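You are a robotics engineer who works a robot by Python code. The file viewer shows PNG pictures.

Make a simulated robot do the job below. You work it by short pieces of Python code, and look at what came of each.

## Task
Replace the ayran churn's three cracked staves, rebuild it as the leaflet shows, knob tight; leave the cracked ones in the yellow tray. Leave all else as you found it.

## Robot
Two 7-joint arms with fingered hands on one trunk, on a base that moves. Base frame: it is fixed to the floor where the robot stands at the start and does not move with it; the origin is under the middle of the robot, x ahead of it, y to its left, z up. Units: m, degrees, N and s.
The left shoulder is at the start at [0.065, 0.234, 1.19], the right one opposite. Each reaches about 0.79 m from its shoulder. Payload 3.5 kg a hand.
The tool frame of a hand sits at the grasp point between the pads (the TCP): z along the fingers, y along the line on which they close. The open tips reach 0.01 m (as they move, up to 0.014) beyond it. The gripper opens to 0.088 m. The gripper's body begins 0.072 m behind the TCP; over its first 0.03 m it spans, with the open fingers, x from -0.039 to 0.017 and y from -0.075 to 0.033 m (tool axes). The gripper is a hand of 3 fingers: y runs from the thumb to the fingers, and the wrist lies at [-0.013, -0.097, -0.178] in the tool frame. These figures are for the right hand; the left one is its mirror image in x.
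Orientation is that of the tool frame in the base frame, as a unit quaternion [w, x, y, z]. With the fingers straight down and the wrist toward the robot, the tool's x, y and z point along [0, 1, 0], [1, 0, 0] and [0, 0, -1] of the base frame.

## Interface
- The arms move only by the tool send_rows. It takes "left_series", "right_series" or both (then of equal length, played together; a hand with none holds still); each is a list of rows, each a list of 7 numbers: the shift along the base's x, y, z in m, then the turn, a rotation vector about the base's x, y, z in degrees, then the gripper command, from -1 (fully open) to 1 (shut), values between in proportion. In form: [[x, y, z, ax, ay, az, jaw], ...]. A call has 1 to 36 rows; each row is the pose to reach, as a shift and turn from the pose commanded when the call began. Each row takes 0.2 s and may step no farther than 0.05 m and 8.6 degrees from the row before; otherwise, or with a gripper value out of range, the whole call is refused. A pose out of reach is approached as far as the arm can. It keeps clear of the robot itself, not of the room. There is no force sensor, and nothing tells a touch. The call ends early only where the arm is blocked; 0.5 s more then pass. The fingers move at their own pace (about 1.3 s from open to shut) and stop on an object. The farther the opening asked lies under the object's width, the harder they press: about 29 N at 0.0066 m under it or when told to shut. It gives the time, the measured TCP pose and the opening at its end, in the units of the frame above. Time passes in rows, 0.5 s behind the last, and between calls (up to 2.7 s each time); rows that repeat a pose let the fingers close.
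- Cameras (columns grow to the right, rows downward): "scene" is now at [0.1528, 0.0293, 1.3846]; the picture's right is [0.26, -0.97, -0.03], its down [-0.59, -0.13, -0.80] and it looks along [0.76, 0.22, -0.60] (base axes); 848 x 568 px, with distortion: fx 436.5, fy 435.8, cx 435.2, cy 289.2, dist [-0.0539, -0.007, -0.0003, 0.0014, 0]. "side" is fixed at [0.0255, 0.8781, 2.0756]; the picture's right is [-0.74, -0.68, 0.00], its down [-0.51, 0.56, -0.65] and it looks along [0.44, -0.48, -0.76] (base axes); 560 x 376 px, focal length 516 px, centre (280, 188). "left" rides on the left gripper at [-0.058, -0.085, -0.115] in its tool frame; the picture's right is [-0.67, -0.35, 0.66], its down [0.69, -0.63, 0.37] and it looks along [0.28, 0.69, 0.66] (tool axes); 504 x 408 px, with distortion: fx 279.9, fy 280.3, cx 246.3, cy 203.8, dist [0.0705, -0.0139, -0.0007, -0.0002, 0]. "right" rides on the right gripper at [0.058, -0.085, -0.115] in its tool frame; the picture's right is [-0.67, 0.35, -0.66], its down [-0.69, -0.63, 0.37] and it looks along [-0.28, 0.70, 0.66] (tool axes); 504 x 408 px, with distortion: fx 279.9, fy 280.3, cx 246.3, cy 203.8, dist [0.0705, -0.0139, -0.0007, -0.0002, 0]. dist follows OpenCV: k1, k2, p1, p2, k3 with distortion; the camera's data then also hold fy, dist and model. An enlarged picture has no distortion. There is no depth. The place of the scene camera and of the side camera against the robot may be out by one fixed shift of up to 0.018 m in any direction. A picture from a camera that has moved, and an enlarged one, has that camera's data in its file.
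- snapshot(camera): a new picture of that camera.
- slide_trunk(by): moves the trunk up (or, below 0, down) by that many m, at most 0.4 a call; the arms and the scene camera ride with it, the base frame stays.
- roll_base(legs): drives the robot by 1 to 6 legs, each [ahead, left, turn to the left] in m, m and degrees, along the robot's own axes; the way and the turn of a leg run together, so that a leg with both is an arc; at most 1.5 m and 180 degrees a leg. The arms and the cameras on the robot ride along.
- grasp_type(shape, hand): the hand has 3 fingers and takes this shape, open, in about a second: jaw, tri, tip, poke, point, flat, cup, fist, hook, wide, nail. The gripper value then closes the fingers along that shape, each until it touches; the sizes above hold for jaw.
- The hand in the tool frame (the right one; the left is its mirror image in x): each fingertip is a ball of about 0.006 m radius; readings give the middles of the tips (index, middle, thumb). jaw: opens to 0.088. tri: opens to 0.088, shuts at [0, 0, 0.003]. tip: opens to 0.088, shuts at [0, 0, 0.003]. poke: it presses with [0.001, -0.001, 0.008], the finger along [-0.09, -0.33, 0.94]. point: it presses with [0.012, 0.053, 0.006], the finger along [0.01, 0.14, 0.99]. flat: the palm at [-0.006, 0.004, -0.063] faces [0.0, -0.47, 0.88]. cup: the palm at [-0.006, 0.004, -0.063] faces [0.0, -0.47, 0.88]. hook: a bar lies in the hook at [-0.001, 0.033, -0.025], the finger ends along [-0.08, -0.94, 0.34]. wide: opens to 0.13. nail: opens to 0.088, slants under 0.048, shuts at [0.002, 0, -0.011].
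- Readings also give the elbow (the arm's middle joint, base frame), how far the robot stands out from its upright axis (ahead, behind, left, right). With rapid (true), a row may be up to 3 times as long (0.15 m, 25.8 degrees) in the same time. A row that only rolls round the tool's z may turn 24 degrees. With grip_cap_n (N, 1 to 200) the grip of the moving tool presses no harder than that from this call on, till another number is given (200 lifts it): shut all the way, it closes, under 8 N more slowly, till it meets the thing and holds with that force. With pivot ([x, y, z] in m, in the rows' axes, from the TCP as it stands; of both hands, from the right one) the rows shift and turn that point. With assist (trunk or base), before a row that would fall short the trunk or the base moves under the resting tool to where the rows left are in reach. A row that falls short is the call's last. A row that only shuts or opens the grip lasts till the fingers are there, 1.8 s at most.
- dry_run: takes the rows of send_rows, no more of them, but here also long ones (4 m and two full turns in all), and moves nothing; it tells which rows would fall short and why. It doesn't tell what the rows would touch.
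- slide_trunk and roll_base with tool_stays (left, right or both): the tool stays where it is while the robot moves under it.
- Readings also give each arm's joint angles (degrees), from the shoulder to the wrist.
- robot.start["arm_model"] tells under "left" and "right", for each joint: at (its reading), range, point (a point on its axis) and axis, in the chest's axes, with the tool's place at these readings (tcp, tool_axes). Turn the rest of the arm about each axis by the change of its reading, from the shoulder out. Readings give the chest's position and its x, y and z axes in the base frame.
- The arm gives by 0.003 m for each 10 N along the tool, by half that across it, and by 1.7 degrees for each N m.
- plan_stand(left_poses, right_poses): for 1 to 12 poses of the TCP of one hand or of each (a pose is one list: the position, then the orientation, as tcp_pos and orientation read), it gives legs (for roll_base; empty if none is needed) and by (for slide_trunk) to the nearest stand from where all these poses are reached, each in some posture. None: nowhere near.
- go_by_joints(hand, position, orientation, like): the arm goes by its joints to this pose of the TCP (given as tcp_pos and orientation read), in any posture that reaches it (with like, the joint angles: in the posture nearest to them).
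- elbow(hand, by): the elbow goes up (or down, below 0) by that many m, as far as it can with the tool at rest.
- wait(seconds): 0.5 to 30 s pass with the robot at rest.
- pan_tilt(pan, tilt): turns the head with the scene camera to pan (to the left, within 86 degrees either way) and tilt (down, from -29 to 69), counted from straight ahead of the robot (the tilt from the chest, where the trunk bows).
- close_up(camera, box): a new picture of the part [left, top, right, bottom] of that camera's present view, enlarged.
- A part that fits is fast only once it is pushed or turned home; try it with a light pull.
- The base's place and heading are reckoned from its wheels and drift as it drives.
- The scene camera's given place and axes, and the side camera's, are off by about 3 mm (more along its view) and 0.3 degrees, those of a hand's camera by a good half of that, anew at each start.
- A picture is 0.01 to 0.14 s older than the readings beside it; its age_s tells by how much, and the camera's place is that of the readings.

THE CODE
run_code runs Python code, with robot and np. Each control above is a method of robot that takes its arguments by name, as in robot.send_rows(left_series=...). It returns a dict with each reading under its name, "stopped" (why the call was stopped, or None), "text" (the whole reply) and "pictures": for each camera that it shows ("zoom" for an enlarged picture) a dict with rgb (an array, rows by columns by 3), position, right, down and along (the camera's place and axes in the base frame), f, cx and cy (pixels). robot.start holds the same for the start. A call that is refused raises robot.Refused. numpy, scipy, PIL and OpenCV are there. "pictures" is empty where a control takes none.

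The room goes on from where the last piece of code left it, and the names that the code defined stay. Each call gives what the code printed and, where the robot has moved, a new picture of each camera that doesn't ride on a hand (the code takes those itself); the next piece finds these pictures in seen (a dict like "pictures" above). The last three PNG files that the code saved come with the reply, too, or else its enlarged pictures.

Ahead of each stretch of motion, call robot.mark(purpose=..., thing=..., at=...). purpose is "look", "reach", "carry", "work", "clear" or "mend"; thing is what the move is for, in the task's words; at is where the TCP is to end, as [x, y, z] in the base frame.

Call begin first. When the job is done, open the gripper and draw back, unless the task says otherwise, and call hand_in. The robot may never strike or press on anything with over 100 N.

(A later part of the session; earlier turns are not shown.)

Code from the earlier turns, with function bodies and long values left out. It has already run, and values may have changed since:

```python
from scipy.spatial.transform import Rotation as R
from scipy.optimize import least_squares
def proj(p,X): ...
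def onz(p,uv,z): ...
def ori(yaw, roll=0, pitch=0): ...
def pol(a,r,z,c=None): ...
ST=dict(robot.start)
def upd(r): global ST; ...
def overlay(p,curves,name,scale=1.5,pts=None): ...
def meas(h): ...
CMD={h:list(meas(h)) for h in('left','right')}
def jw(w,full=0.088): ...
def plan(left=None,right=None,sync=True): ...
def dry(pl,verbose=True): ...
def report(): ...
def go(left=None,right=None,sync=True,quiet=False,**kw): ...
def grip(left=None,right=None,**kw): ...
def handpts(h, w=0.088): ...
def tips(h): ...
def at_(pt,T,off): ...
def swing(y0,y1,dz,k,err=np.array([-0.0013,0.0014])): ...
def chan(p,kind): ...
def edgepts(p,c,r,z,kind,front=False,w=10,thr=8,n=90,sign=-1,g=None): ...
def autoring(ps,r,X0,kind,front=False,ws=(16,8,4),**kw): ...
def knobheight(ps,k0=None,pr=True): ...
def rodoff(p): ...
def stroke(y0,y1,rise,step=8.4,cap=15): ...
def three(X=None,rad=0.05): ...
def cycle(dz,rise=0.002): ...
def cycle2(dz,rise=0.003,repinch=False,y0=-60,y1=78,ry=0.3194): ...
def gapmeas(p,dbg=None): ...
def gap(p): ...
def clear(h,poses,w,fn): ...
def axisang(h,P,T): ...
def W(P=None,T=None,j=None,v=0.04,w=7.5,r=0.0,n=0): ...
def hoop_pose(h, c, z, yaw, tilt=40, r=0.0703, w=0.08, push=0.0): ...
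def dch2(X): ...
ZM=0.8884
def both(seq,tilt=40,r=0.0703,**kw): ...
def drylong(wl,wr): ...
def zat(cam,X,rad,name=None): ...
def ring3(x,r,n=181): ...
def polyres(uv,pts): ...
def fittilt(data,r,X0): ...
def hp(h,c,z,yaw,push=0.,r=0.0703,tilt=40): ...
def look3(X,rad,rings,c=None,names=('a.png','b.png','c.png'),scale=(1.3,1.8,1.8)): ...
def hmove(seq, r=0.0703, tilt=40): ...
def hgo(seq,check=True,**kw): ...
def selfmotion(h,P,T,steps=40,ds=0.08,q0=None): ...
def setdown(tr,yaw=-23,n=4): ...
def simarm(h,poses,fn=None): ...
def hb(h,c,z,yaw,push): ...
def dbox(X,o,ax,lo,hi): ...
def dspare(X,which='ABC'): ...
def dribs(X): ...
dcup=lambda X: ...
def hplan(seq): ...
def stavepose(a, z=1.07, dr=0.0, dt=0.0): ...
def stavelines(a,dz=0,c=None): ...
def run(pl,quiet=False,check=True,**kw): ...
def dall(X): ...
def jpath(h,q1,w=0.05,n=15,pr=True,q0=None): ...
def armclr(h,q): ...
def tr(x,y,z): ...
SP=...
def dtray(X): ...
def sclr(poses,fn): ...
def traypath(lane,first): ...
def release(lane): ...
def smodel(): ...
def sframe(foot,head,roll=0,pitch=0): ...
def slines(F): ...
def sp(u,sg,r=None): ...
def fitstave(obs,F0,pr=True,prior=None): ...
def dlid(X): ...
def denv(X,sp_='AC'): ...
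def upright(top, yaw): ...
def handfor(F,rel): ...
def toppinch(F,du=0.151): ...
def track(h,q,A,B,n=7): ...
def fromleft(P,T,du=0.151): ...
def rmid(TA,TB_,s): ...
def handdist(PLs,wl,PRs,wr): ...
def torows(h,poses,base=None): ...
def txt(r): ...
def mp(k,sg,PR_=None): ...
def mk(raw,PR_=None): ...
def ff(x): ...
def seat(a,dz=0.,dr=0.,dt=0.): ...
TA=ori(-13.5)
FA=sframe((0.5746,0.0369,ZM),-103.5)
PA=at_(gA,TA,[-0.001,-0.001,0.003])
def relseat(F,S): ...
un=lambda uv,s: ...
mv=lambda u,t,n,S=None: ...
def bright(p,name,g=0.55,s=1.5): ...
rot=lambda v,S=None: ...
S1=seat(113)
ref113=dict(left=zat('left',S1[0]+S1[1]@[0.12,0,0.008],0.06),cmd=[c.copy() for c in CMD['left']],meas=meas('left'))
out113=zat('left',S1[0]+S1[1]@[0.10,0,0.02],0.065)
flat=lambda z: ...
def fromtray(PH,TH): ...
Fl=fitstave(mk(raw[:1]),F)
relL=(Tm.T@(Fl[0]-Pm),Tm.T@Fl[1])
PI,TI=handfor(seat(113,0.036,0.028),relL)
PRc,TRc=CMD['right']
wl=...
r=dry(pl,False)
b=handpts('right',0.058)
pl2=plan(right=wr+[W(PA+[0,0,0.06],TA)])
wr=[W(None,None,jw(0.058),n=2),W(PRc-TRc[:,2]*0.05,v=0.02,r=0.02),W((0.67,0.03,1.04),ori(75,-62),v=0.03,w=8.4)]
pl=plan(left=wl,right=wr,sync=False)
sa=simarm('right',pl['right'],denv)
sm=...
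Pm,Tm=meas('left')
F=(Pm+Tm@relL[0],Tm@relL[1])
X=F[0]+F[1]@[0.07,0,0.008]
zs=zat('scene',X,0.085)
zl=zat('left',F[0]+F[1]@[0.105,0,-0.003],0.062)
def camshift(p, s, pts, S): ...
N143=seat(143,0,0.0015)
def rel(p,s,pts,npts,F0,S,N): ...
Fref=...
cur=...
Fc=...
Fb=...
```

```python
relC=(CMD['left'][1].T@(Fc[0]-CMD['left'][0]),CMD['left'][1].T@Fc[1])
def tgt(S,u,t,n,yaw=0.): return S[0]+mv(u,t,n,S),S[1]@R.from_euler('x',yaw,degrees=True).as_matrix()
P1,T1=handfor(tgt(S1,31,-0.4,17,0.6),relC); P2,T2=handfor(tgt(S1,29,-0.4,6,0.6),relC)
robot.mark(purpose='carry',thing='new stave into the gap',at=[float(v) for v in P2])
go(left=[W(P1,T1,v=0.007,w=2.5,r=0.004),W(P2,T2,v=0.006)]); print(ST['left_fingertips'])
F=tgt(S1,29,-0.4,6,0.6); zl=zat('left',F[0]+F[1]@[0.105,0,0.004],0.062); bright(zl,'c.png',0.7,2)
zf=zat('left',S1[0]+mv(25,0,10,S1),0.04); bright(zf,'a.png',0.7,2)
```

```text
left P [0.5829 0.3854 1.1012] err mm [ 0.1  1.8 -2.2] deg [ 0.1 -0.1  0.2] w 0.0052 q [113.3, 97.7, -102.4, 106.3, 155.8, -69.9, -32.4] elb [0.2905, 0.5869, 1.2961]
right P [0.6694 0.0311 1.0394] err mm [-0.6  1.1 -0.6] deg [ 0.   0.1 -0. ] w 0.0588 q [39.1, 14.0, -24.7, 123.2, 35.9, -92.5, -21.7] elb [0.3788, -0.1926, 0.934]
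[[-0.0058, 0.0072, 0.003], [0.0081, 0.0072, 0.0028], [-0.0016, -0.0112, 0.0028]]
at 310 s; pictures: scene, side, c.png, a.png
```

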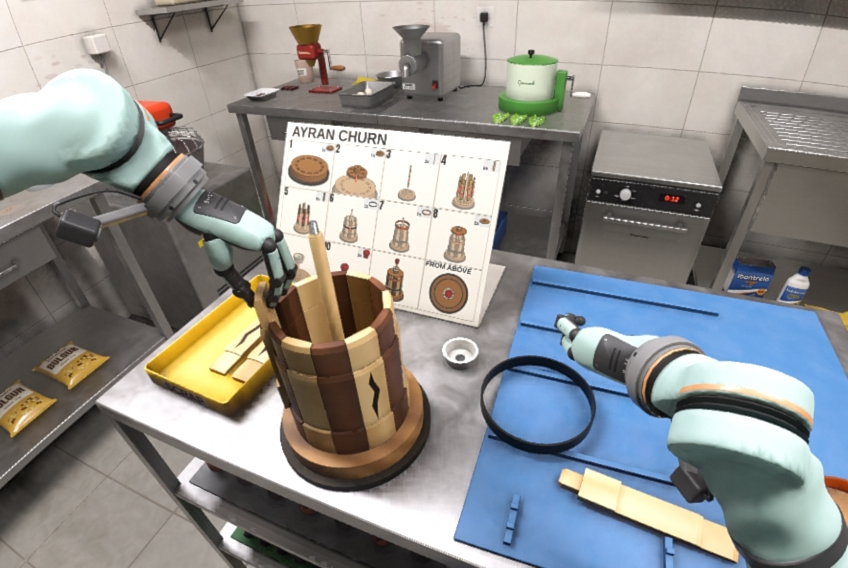

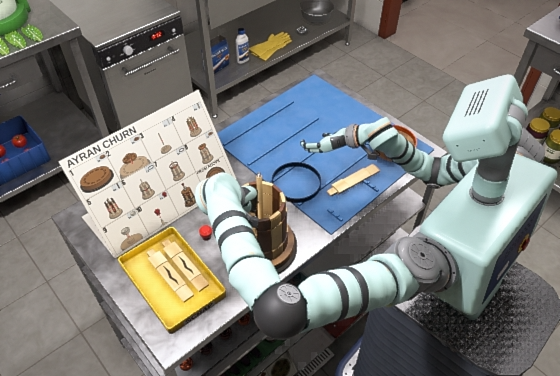

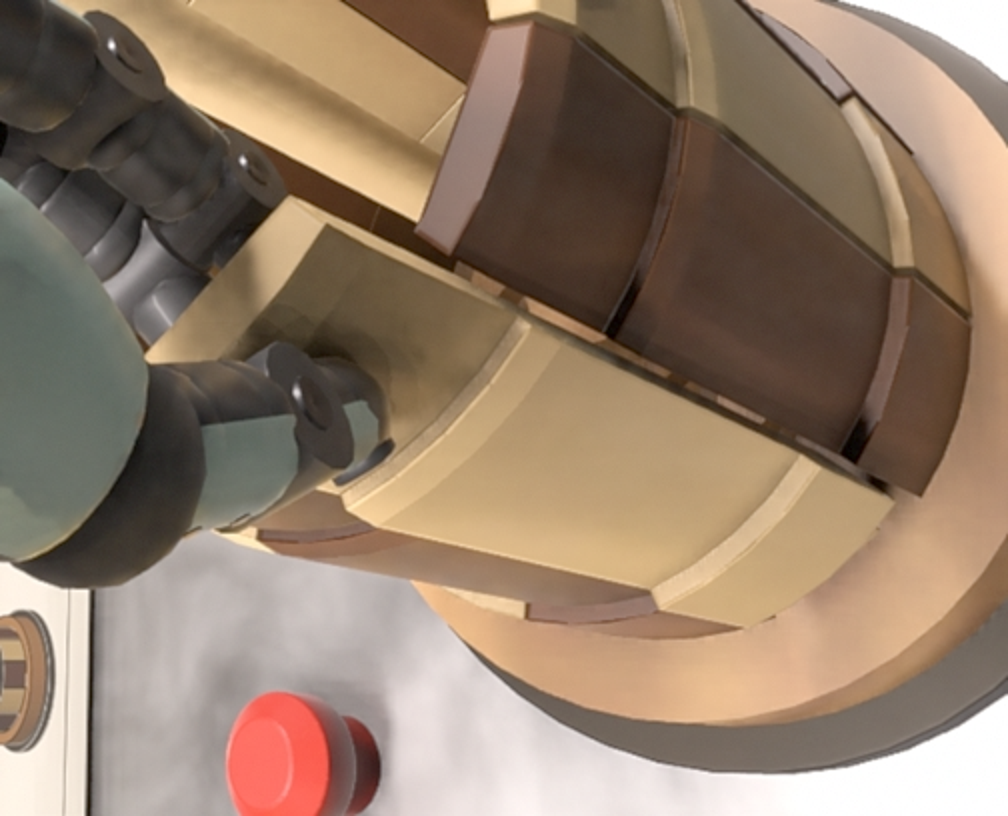

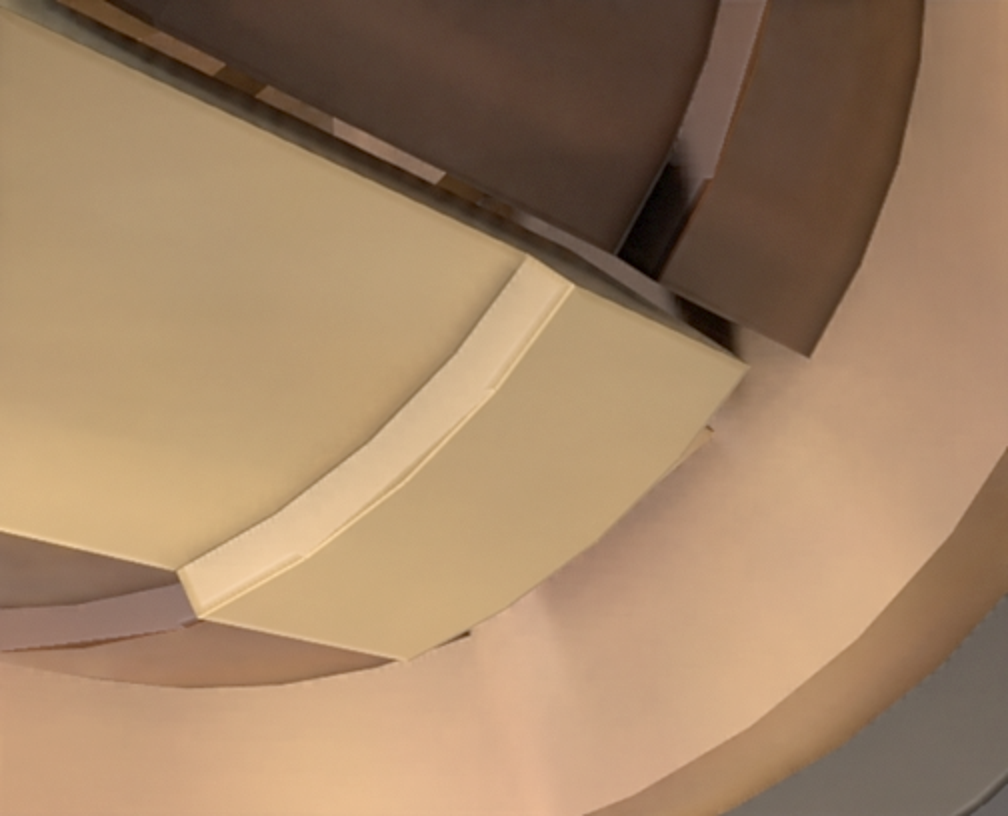

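```python
Fc=rel(zl,2,[('in',-1,290,195),('top',-1,326,223),('ch',-1,366,251),('st',-1,516,312),('ce',-1,561,342),('ce',1,379,527),('lo',-1,820,467),('lo',1,661,609),('ft',-1,894,501),('ft',1,746,628)],[('in',1,414,228),('top',1,448,255),('st',1,604,333),('lo',1,857,464),('ft',1,921,497),('st',-1,676,114),('lo',-1,909,279),('ft',-1,970,321)],F,S1,N143)
def loc(p,s,uv,u,S): return np.round(S[1].T@(onz(p,un(uv,s),.919+u/1000)-S[0])*1000,1)
print('nb',loc(zf,2,(810,357),0,S1),loc(zf,2,(470,635),0,S1),loc(zf,2,(660,279),40,S1))
for u in(25,27,29): print(u,loc(zf,2,(748,367),u,S1),loc(zf,2,(404,661),u,S1),loc(zf,2,(574,286),u+40,S1),loc(zf,2,(198,617),u+40,S1),'tenon',loc(zf,2,(710,428),u-18,S1))
p=ref113['left']; print('ref',loc(p,2,(930,503),0,S1),loc(p,2,(779,612),0,S1),loc(p,2,(853,465),40,S1),loc(p,2,(695,595),40,S1),'nb',loc(p,2,(933,502),0,S1),loc(p,2,(862,470),40,S1))
# height from the top end, against the old stave's picture
print(meas('left')[0][2]-ref113['meas'][0][2], [np.round(m[1].T@(Fx[0]+Fx[1]@[.165,0,0]-m[0])*1000,1) for m,Fx in((meas('left'),Fc),(ref113['meas'],Fref))])
```

```text
foot [0.5817 0.3818 0.9513] yaw,pitch,roll [154.9 -89.7 139.2] res [ 0.3  0.3 -0.3 -0.4  0.9 -0.4 -0.1  0.4  0.2  0.  -0.9  0.5 -0.5 -0.3 -0.3 -0.2  0.1  0.2  1.  -0.1]
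  shift [ 2.1  0.5 -0.3] [ 0.8  0.7  0.1 -0.3 -0.5 -0.1 -0.7 -0.1 -0.  -0.  -0.2 -0.1  0.4 -0.5  0.3  1.7]
  foot u,t,n [30.1 -0.3  7.8] [ 1.1 -0.2 -0.2] top [195.1  -0.8   8.4] tip [ 6.1 -0.2  7.7]
nb [  0.  -18.6  13.7] [ 0.  20.8 13.4] [ 40.  -18.9  13.9]
25 [ 25.  -17.3  18.4] [25.  20.5 18.7] [ 65.  -17.4  18.6] [65.  20.3 18.9] tenon [ 7.  -9.  14.9]
27 [ 27.  -17.6  19. ] [27.  20.  19.3] [ 67.  -17.7  19.2] [67.  19.7 19.6] tenon [ 9.  -9.3 15.5]
29 [ 29.  -17.8  19.5] [29.  19.4 19.9] [ 69.  -18.   19.9] [69.  19.1 20.3] tenon [11.  -9.6 16.1]
ref [  0.  -17.9  14.2] [ 0.  19.7 14.4] [ 40.  -18.1  13.3] [40.  19.1 15. ] nb [  0.  -18.5  14.4] [ 40.  -18.8  14.8]
0.028999999999999915 [array([ -3.2,   2.1, -13. ]), array([ -0. ,   0. , -15.9])]
at 310 s; pictures: none, as the robot has not moved
```

```python
P=CMD['left'][0].copy()
robot.mark(purpose='carry',thing='new stave into its mortise',at=[float(v) for v in P+mv(-27,0,-6,S1)])
go(left=[W(P+mv(-1,0,-5.8,S1),v=0.003),W(P+mv(-12,0,-5.8,S1),v=0.003)]); print(ST['left_fingertips'])
zl=zat('left',S1[0]+S1[1]@[0.12,0,0.008],0.06); bright(zl,'c.png',0.7,2)
zf=zat('left',S1[0]+mv(25,0,10,S1),0.04); bright(zf,'a.png',0.7,2)
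```

```text
left P [0.5859 0.3783 1.0892] err mm [ 0.8  0.1 -2.2] deg [ 0.1 -0.1  0.2] w 0.0052 q [114.6, 96.4, -106.0, 106.9, 154.8, -66.4, -34.2] elb [0.2948, 0.5807, 1.2977]
right P [0.6694 0.0312 1.0394] err mm [-0.6  1.2 -0.6] deg [ 0.   0.1 -0. ] w 0.0588 q [39.0, 14.0, -24.7, 123.2, 35.8, -92.5, -21.7] elb [0.3788, -0.1926, 0.934]
[[-0.0058, 0.0072, 0.003], [0.0081, 0.0072, 0.0028], [-0.0016, -0.0112, 0.0028]]
at 312 s; pictures: scene, side, c.png, a.png
```

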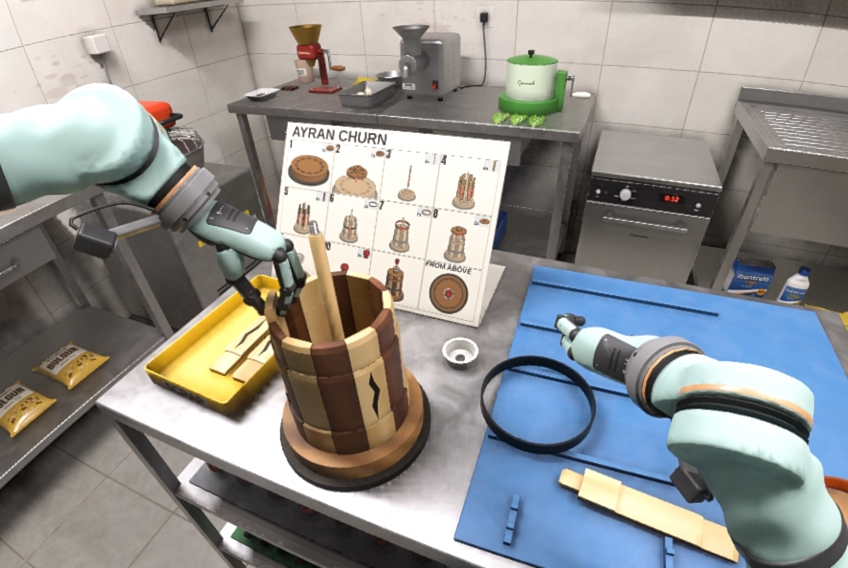

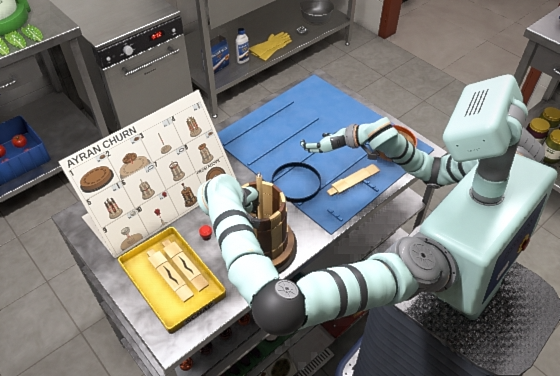

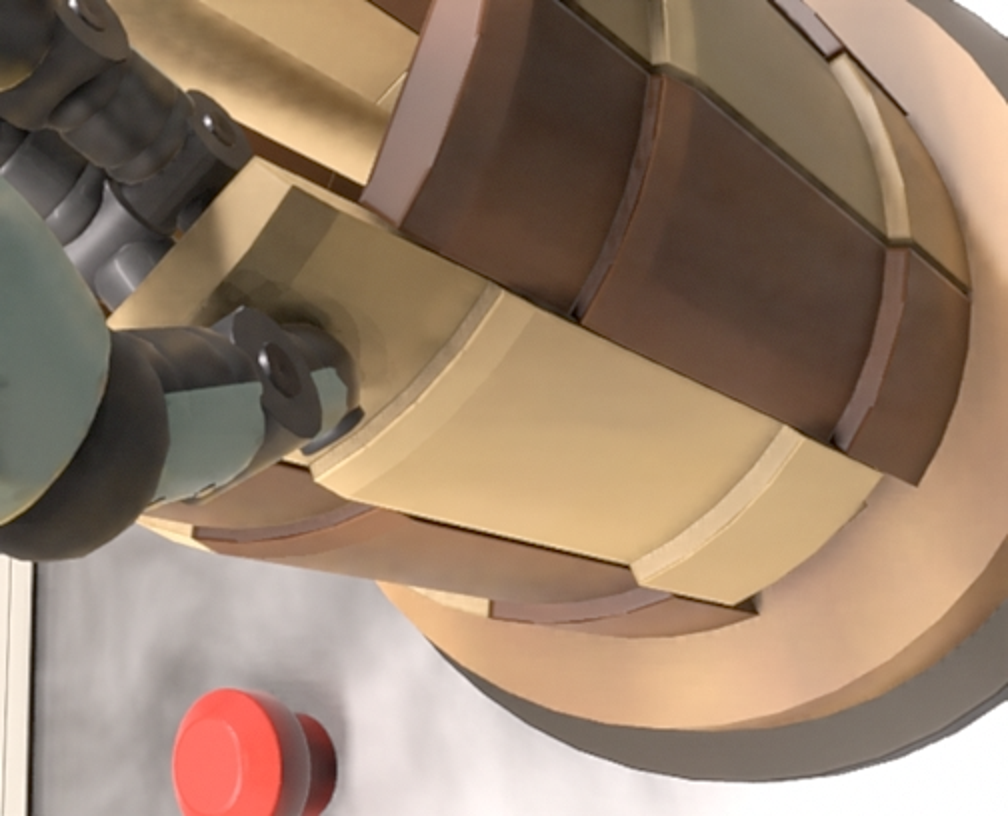

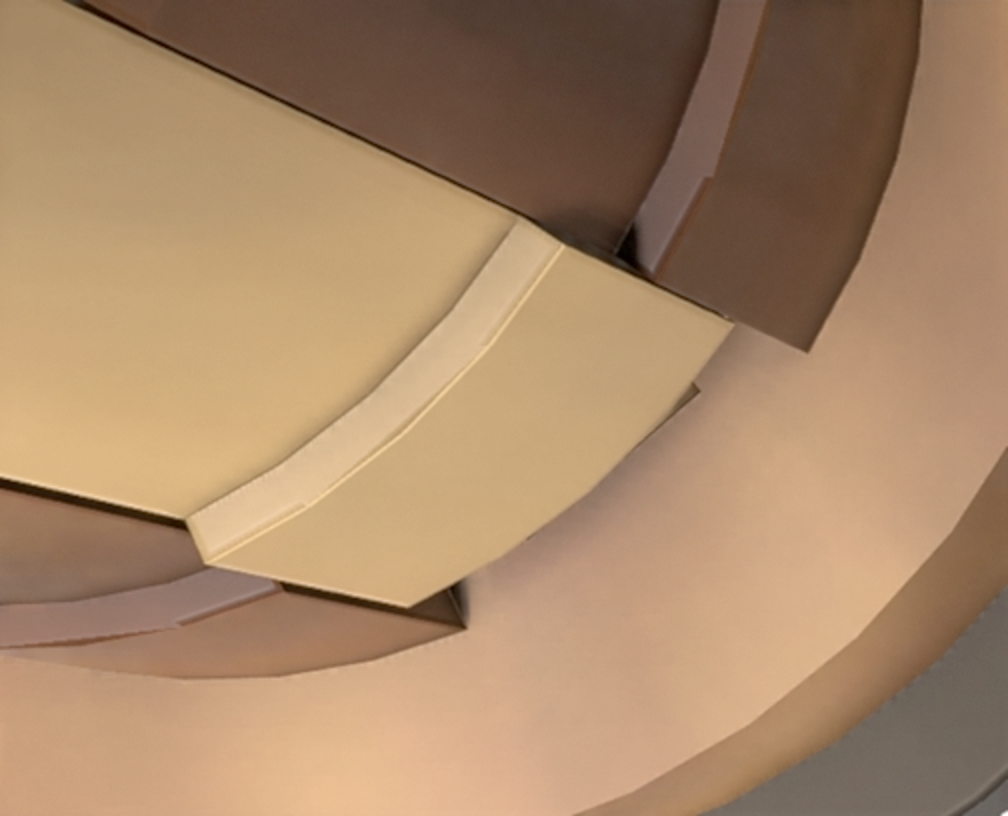

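```python
P=CMD['left'][0].copy()
robot.mark(purpose='work',thing='new stave: press home',at=[float(v) for v in P+mv(-17,0,0,S1)])
go(left=[W(P+mv(-14,0,0,S1),v=0.005),W(P+mv(-21,0,0,S1),v=0.0035)],grip_cap_n=20); print(ST['left_fingertips'])
zl=zat('left',S1[0]+S1[1]@[0.12,0,0.008],0.06); bright(zl,'c.png',0.7,2)
zf=zat('left',S1[0]+mv(25,0,10,S1),0.04); bright(zf,'a.png',0.7,2)
```

```text
left P [0.5858 0.3775 1.0711] err mm [ 0.7 -0.7  0.7] deg [ 0.2 -0.2  0.1] w 0.0051 q [112.0, 96.3, -106.2, 107.8, 153.3, -63.2, -36.5] elb [0.2954, 0.5841, 1.2945]
right P [0.6692 0.0307 1.0392] err mm [-0.8  0.7 -0.8] deg [ 0.   0.1 -0. ] w 0.0588 q [39.0, 14.0, -24.7, 123.1, 35.8, -92.3, -21.8] elb [0.3788, -0.1926, 0.934]
[[-0.0031, 0.0079, 0.0036], [0.0081, 0.0072, 0.0028], [-0.0009, -0.0098, 0.0016]]
at 313 s; pictures: scene, side, c.png, a.png
```

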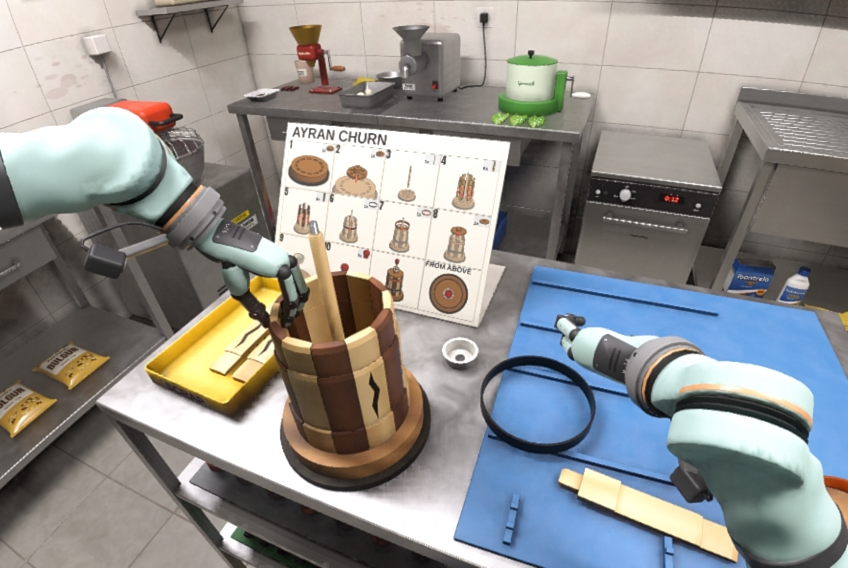

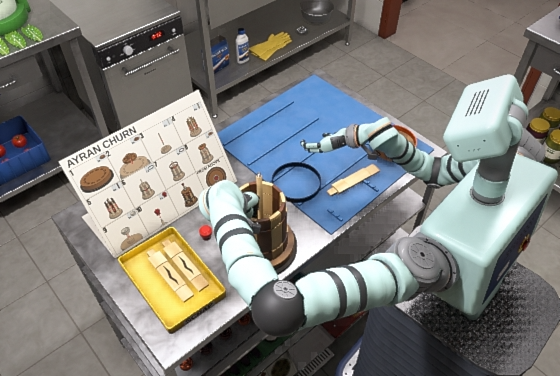

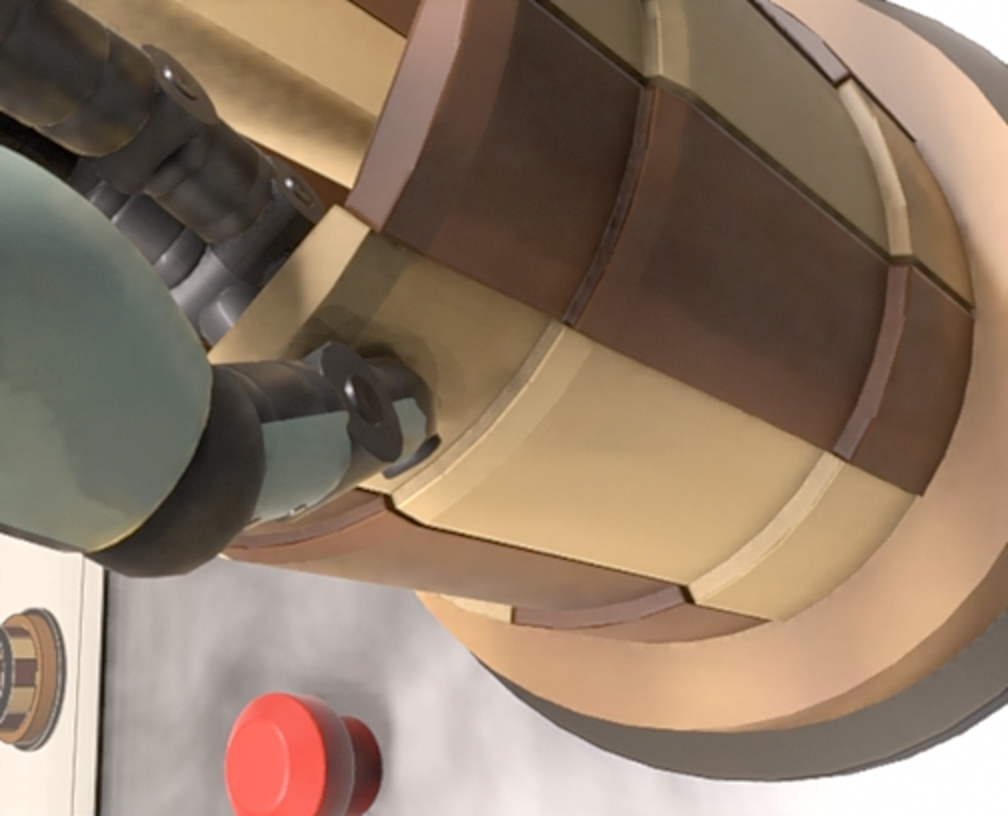

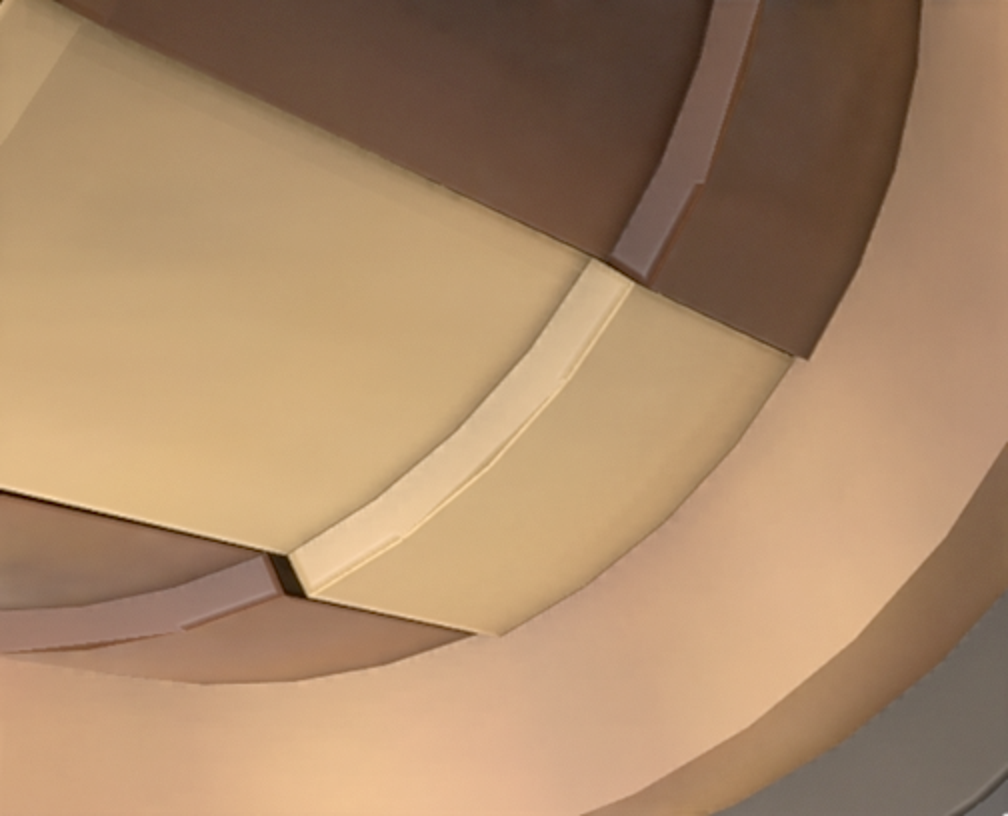

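```python
robot.mark(purpose='reach',thing='spare stave',at=[float(v) for v in PA])
r=upd(robot.elbow(hand='right',by=0.25)); print(r['stopped']); report()
P=CMD['left'][0].copy(); P3,T3=stavepose(233,dr=-0.0024); S2=seat(233)
wl=[W(P+[0,0,0.002],None,jw(0.02),n=1),W(None,None,jw(0.03),n=2),W(P+[0,0,0.038],v=0.02,r=0.008)]+[W(pol(a,0.060,1.114),ori(a-180),r=0.015,w=8.4) for a in(143,173,203)]+[W(P3+[0,0,0.028],T3,w=8.4)]
wr=[W((0.62,-0.02,1.02),ori(35,-22),r=0.04,v=0.03,w=7),W(PA+[0,0,0.06],TA,jw(0.055),v=0.03,w=7)]
pl=plan(left=wl,right=wr); r=dry(pl,False); print(len(pl['left']),txt(r),simarm('left',pl['left']),[clear('left',[x],0.03,dch2) for x in pl['left']],simarm('right',pl['right'],denv),clear('right',pl['right'],0.058,lambda X:denv(X,'A')),min(handdist(l,.03,r_,.055) for l,r_ in zip(pl['left'],pl['right'])))
```

```text
None
left P [0.5857 0.3774 1.071 ] err mm [ 0.6 -0.8  0.6] deg [ 0.2 -0.2  0.4] w 0.0052 q [111.8, 96.3, -106.2, 107.9, 153.2, -63.0, -36.6] elb [0.2954, 0.5841, 1.2945]
right P [0.6692 0.0305 1.0395] err mm [-0.8  0.5 -0.5] deg [-0.1 -0.1 -0.1] w 0.0589 q [83.1, 52.9, -78.1, 124.9, 35.2, -74.4, 36.1] elb [0.4671, -0.3092, 1.1776]
20 ['every row is in reach'] (0.116, array([ 141.,   60., -120.,  123.,  124., -100.,  162.])) [-0.021, -0.021, -0.021, -0.003, 0.013, 0.012, 0.012, 0.013, 0.013, 0.013, 0.013, 0.013, 0.013, 0.013, 0.013, 0.013, 0.013, 0.012, 0.012, 0.008] (0.188, array([  84.,   51.,  -79.,  130.,   89., -119.,  151.])) 0.045 0.154
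at 315 s; pictures: scene, side
```

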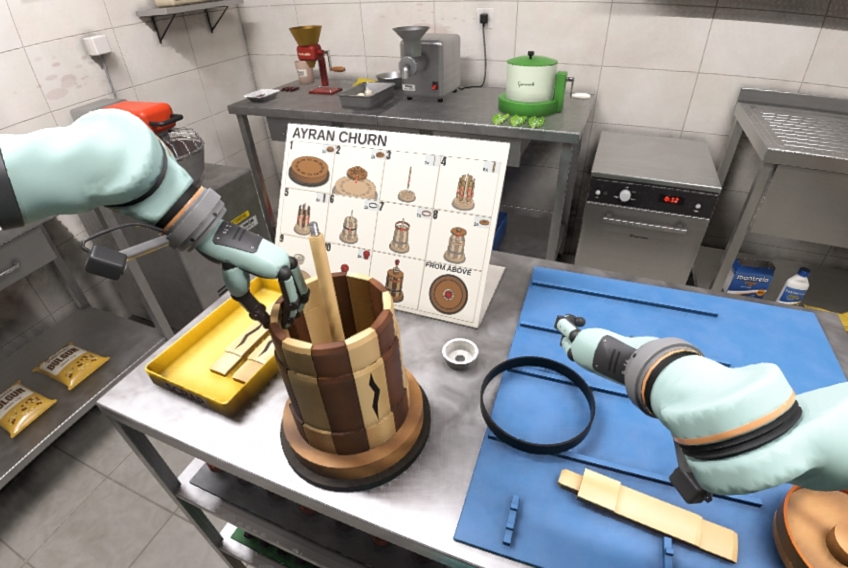

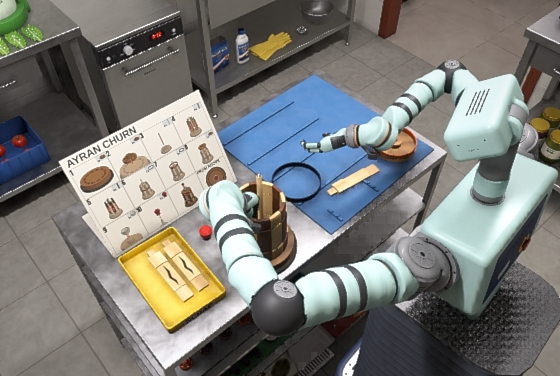

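```python
robot.mark(purpose='reach',thing='cracked stave',at=[float(v) for v in P3])
run(pl)
zl=zat('left',pol(233,0.062,1.07),0.05); overlay(zl,stavelines(233),'c.png',2,tips('left'))
Xa=FA[0]+FA[1]@[0.06,0,0.007]; zr=zat('right',Xa,0.085); overlay(zr,slines(FA),'a.png',2,tips('right')); zs=zat('scene',Xa,0.08); overlay(zs,slines(FA),'b.png',1.5)
```

```text
left P [0.571  0.2781 1.0993] err mm [-0.9  1.6 -1.7] deg [0.  0.4 0.3] w 0.0299 q [142.0, 60.1, -120.6, 124.0, 125.0, -99.6, 162.2] elb [0.3824, 0.4372, 1.4077]
right P [ 0.5629 -0.0243  0.9567] err mm [ 2.   0.3 -2.7] deg [-0.1  0.1 -0.1] w 0.0535 q [85.6, 51.4, -80.1, 131.1, 88.9, -118.0, 151.8] elb [0.4714, -0.2957, 1.1789]
at 320 s; pictures: scene, side, c.png, a.png, b.png
```

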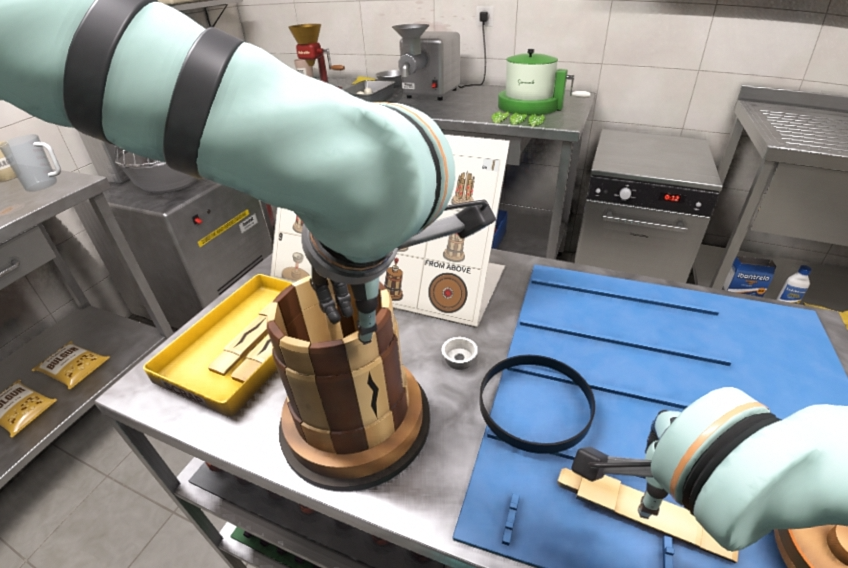

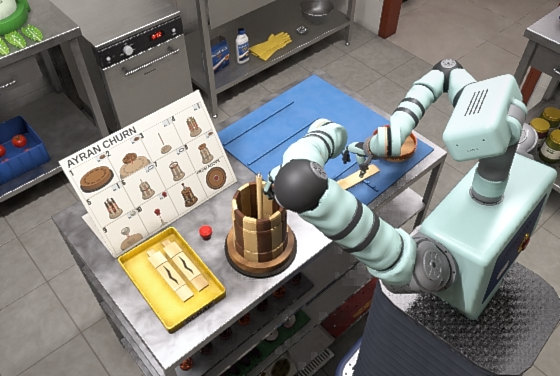

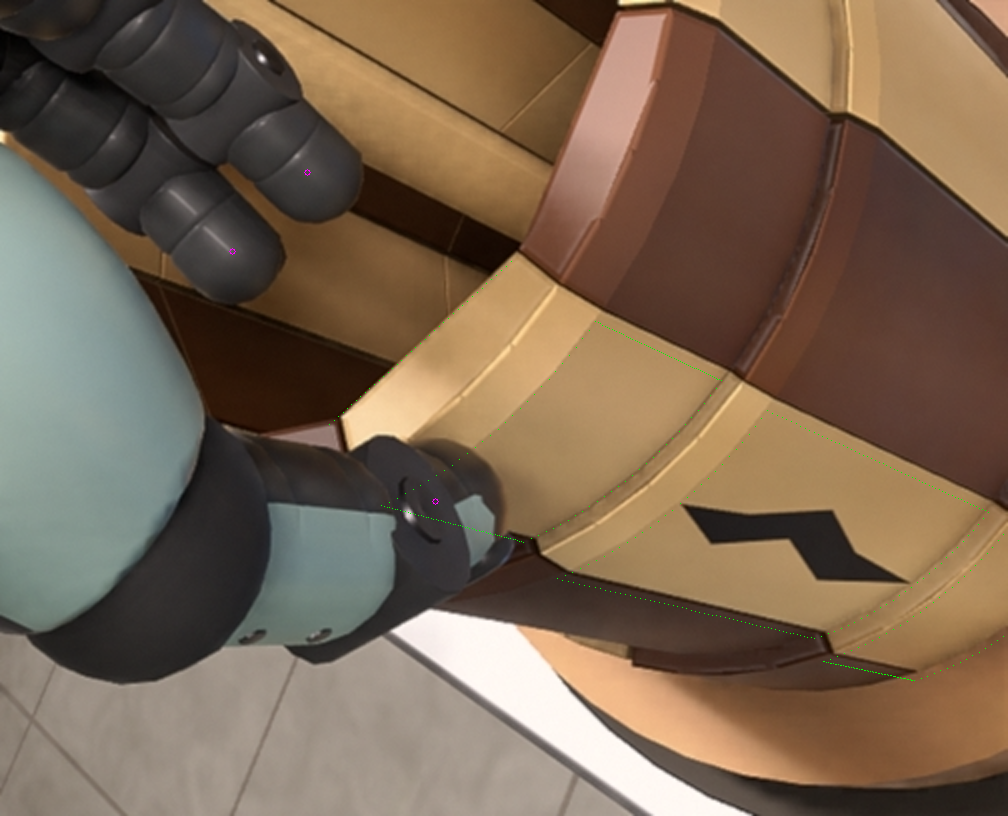

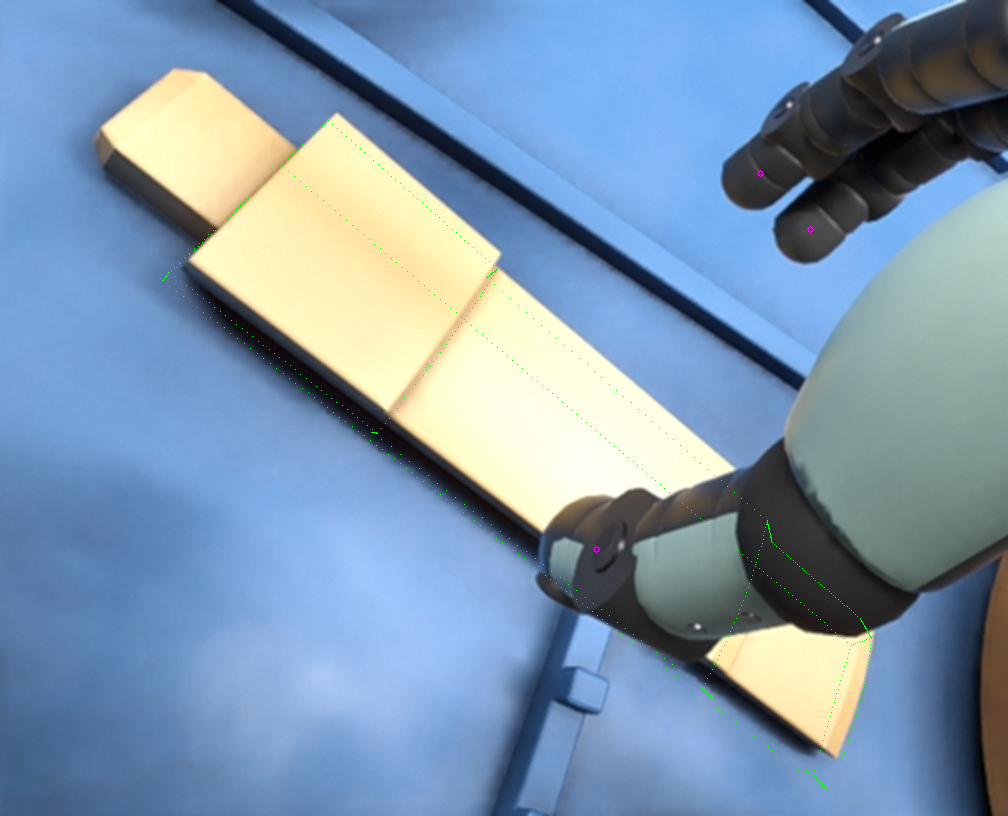

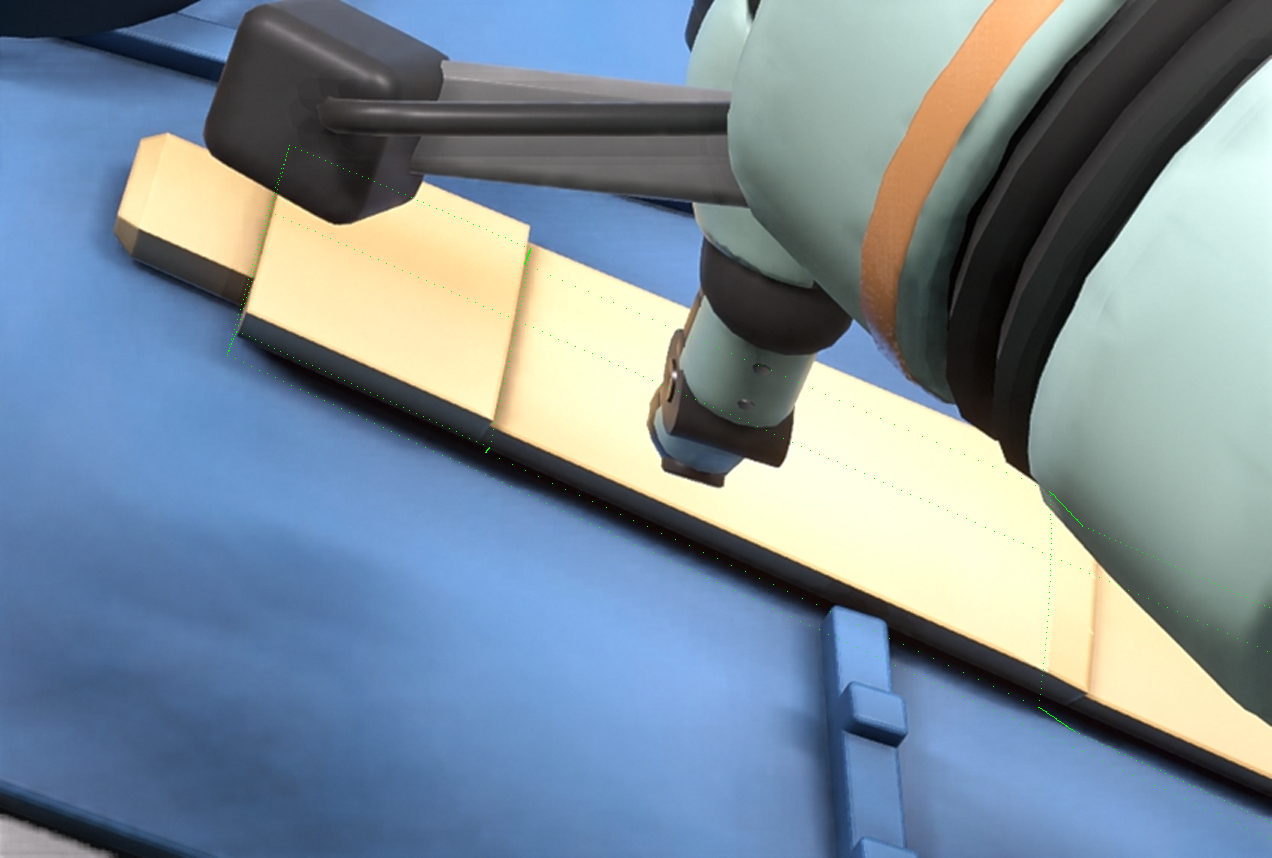

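```python
raw=[(zr,2,[('ft',1,336,112),('ft',-1,188,260),('lo',1,502,255),('lo',-1,389,412),('top',-1,837,757),('st',-1,706,655)]),
     (zs,1.5,[('ft',-1,245,313),('fi',-1,236,332),('lo',1,528,227),('lo',-1,492,419),('st',-1,1088,694)])]
F1=fitstave(mk(raw[:1]),FA); F2=fitstave(mk(raw),FA); F3=fitstave(mk(raw),FA,prior=lambda F:[v*3 for v in flat(ZM+0.001)(F)])
FA=F3; hd=np.degrees(np.arctan2(FA[1][1,0],FA[1][0,0])); FA=sframe(FA[0],hd); TA=ori(hd+90); gA=FA[0]+FA[1]@[0.064,0,0.0068]; PA=at_(gA,TA,[-0.001,-0.0015,0.003]); print(hd,PA)
CMD['right'][0]+=np.array([0.0012,0.0004,-0.002])
EL=np.array([-0.0003,0.0012,-0.001])
robot.mark(purpose='reach',thing='cracked stave',at=[float(v) for v in P3])
go(left=[W(P3-EL,T3,jw(0.024),v=0.012)],right=[W(PA+[0,0,0.022],TA,jw(0.05),v=0.015,r=0.005),W(PA+[0,0,0.002],v=0.008)],sync=False); print(meas('left')[0]-P3,(tips('right')-FA[0])@FA[1])
zr=zat('right',gA,0.05); overlay(zr,slines(FA),'a.png',2,tips('right'))
grip(left=1,grip_cap_n=14); print(ST['left_fingertips'])
ref233=dict(left=zat('left',S2[0]+S2[1]@[0.12,0,0.008],0.06),foot=zat('left',S2[0]+mv(25,0,10,S2),0.04),scene=zat('scene',S2[0]+mv(6,0,7,S2),0.024),cmd=[c.copy() for c in CMD['left']],meas=meas('left')); bright(ref233['left'],'b.png',0.8,2); bright(ref233['scene'],'c.png',0.8,1.5)
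```

```text
foot [0.5791 0.0354 0.8887] yaw,pitch,roll [-102.7   -0.     3.7] res [ 0.2  0.2  0.1  0.  -0.1 -0.2 -0.6 -0.3 -0.5 -0.5  4.4  3.6]
foot [0.5777 0.0362 0.8916] yaw,pitch,roll [-102.1    0.9    1.5] res [ 0.  -0.3  0.3 -0.3  0.  -0.4  0.2 -0.3  0.1 -0.9  5.2  3.5  0.1  0.2 -0.  -0.1 -0.2  0.4 -0.1  0.8 -0.6  0.4]
foot [0.5784 0.0357 0.8894] yaw,pitch,roll [-102.6    0.     0. ] res [-0.1  0.1  0.6 -0.8 -0.3 -0.4  0.2 -1.   0.8 -0.4  5.5  3.5 -0.1 -0.1  0.   0.2 -0.4  0.9 -0.3  0.4 -0.4  0.2  0.1 -0.2  0.1]
-102.55354944225896 [ 0.5662 -0.0261  0.8992]
left P [0.572  0.2762 1.0717] err mm [-0.2  0.9 -2.3] deg [0.  0.4 0.3] w 0.023 q [138.7, 58.2, -121.3, 125.1, 120.8, -97.0, 165.0] elb [0.3953, 0.433, 1.3975]
right P [ 0.5653 -0.0285  0.9023] err mm [-0.9 -2.4  1.1] deg [-0.2  0.3 -0.2] w 0.0514 q [77.6, 49.0, -83.1, 127.7, 76.6, -114.0, 148.4] elb [0.4698, -0.2994, 1.1409]
[ 0.0001 -0.0003 -0.0013] [[ 0.0609  0.0322  0.009 ]
 [ 0.0749  0.0325  0.0099]
 [ 0.0654 -0.0308  0.0102]]
left P [0.5719 0.2762 1.0716] err mm [-0.3  0.9 -2.4] deg [0.  0.4 0.3] w 0.0068 q [138.7, 58.2, -121.3, 125.2, 120.7, -97.0, 165.0] elb [0.3953, 0.433, 1.3975]
right P [ 0.5652 -0.0284  0.9024] err mm [-1.  -2.3  1.2] deg [-0.1  0.2 -0.2] w 0.0514 q [77.6, 49.0, -83.1, 127.8, 76.6, -114.0, 148.4] elb [0.4698, -0.2994, 1.1409]
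[[-0.0045, 0.0077, 0.0028], [0.0094, 0.0093, 0.0029], [-0.0001, -0.0093, 0.0013]]
at 323 s; pictures: scene, side, a.png, b.png, c.png
```

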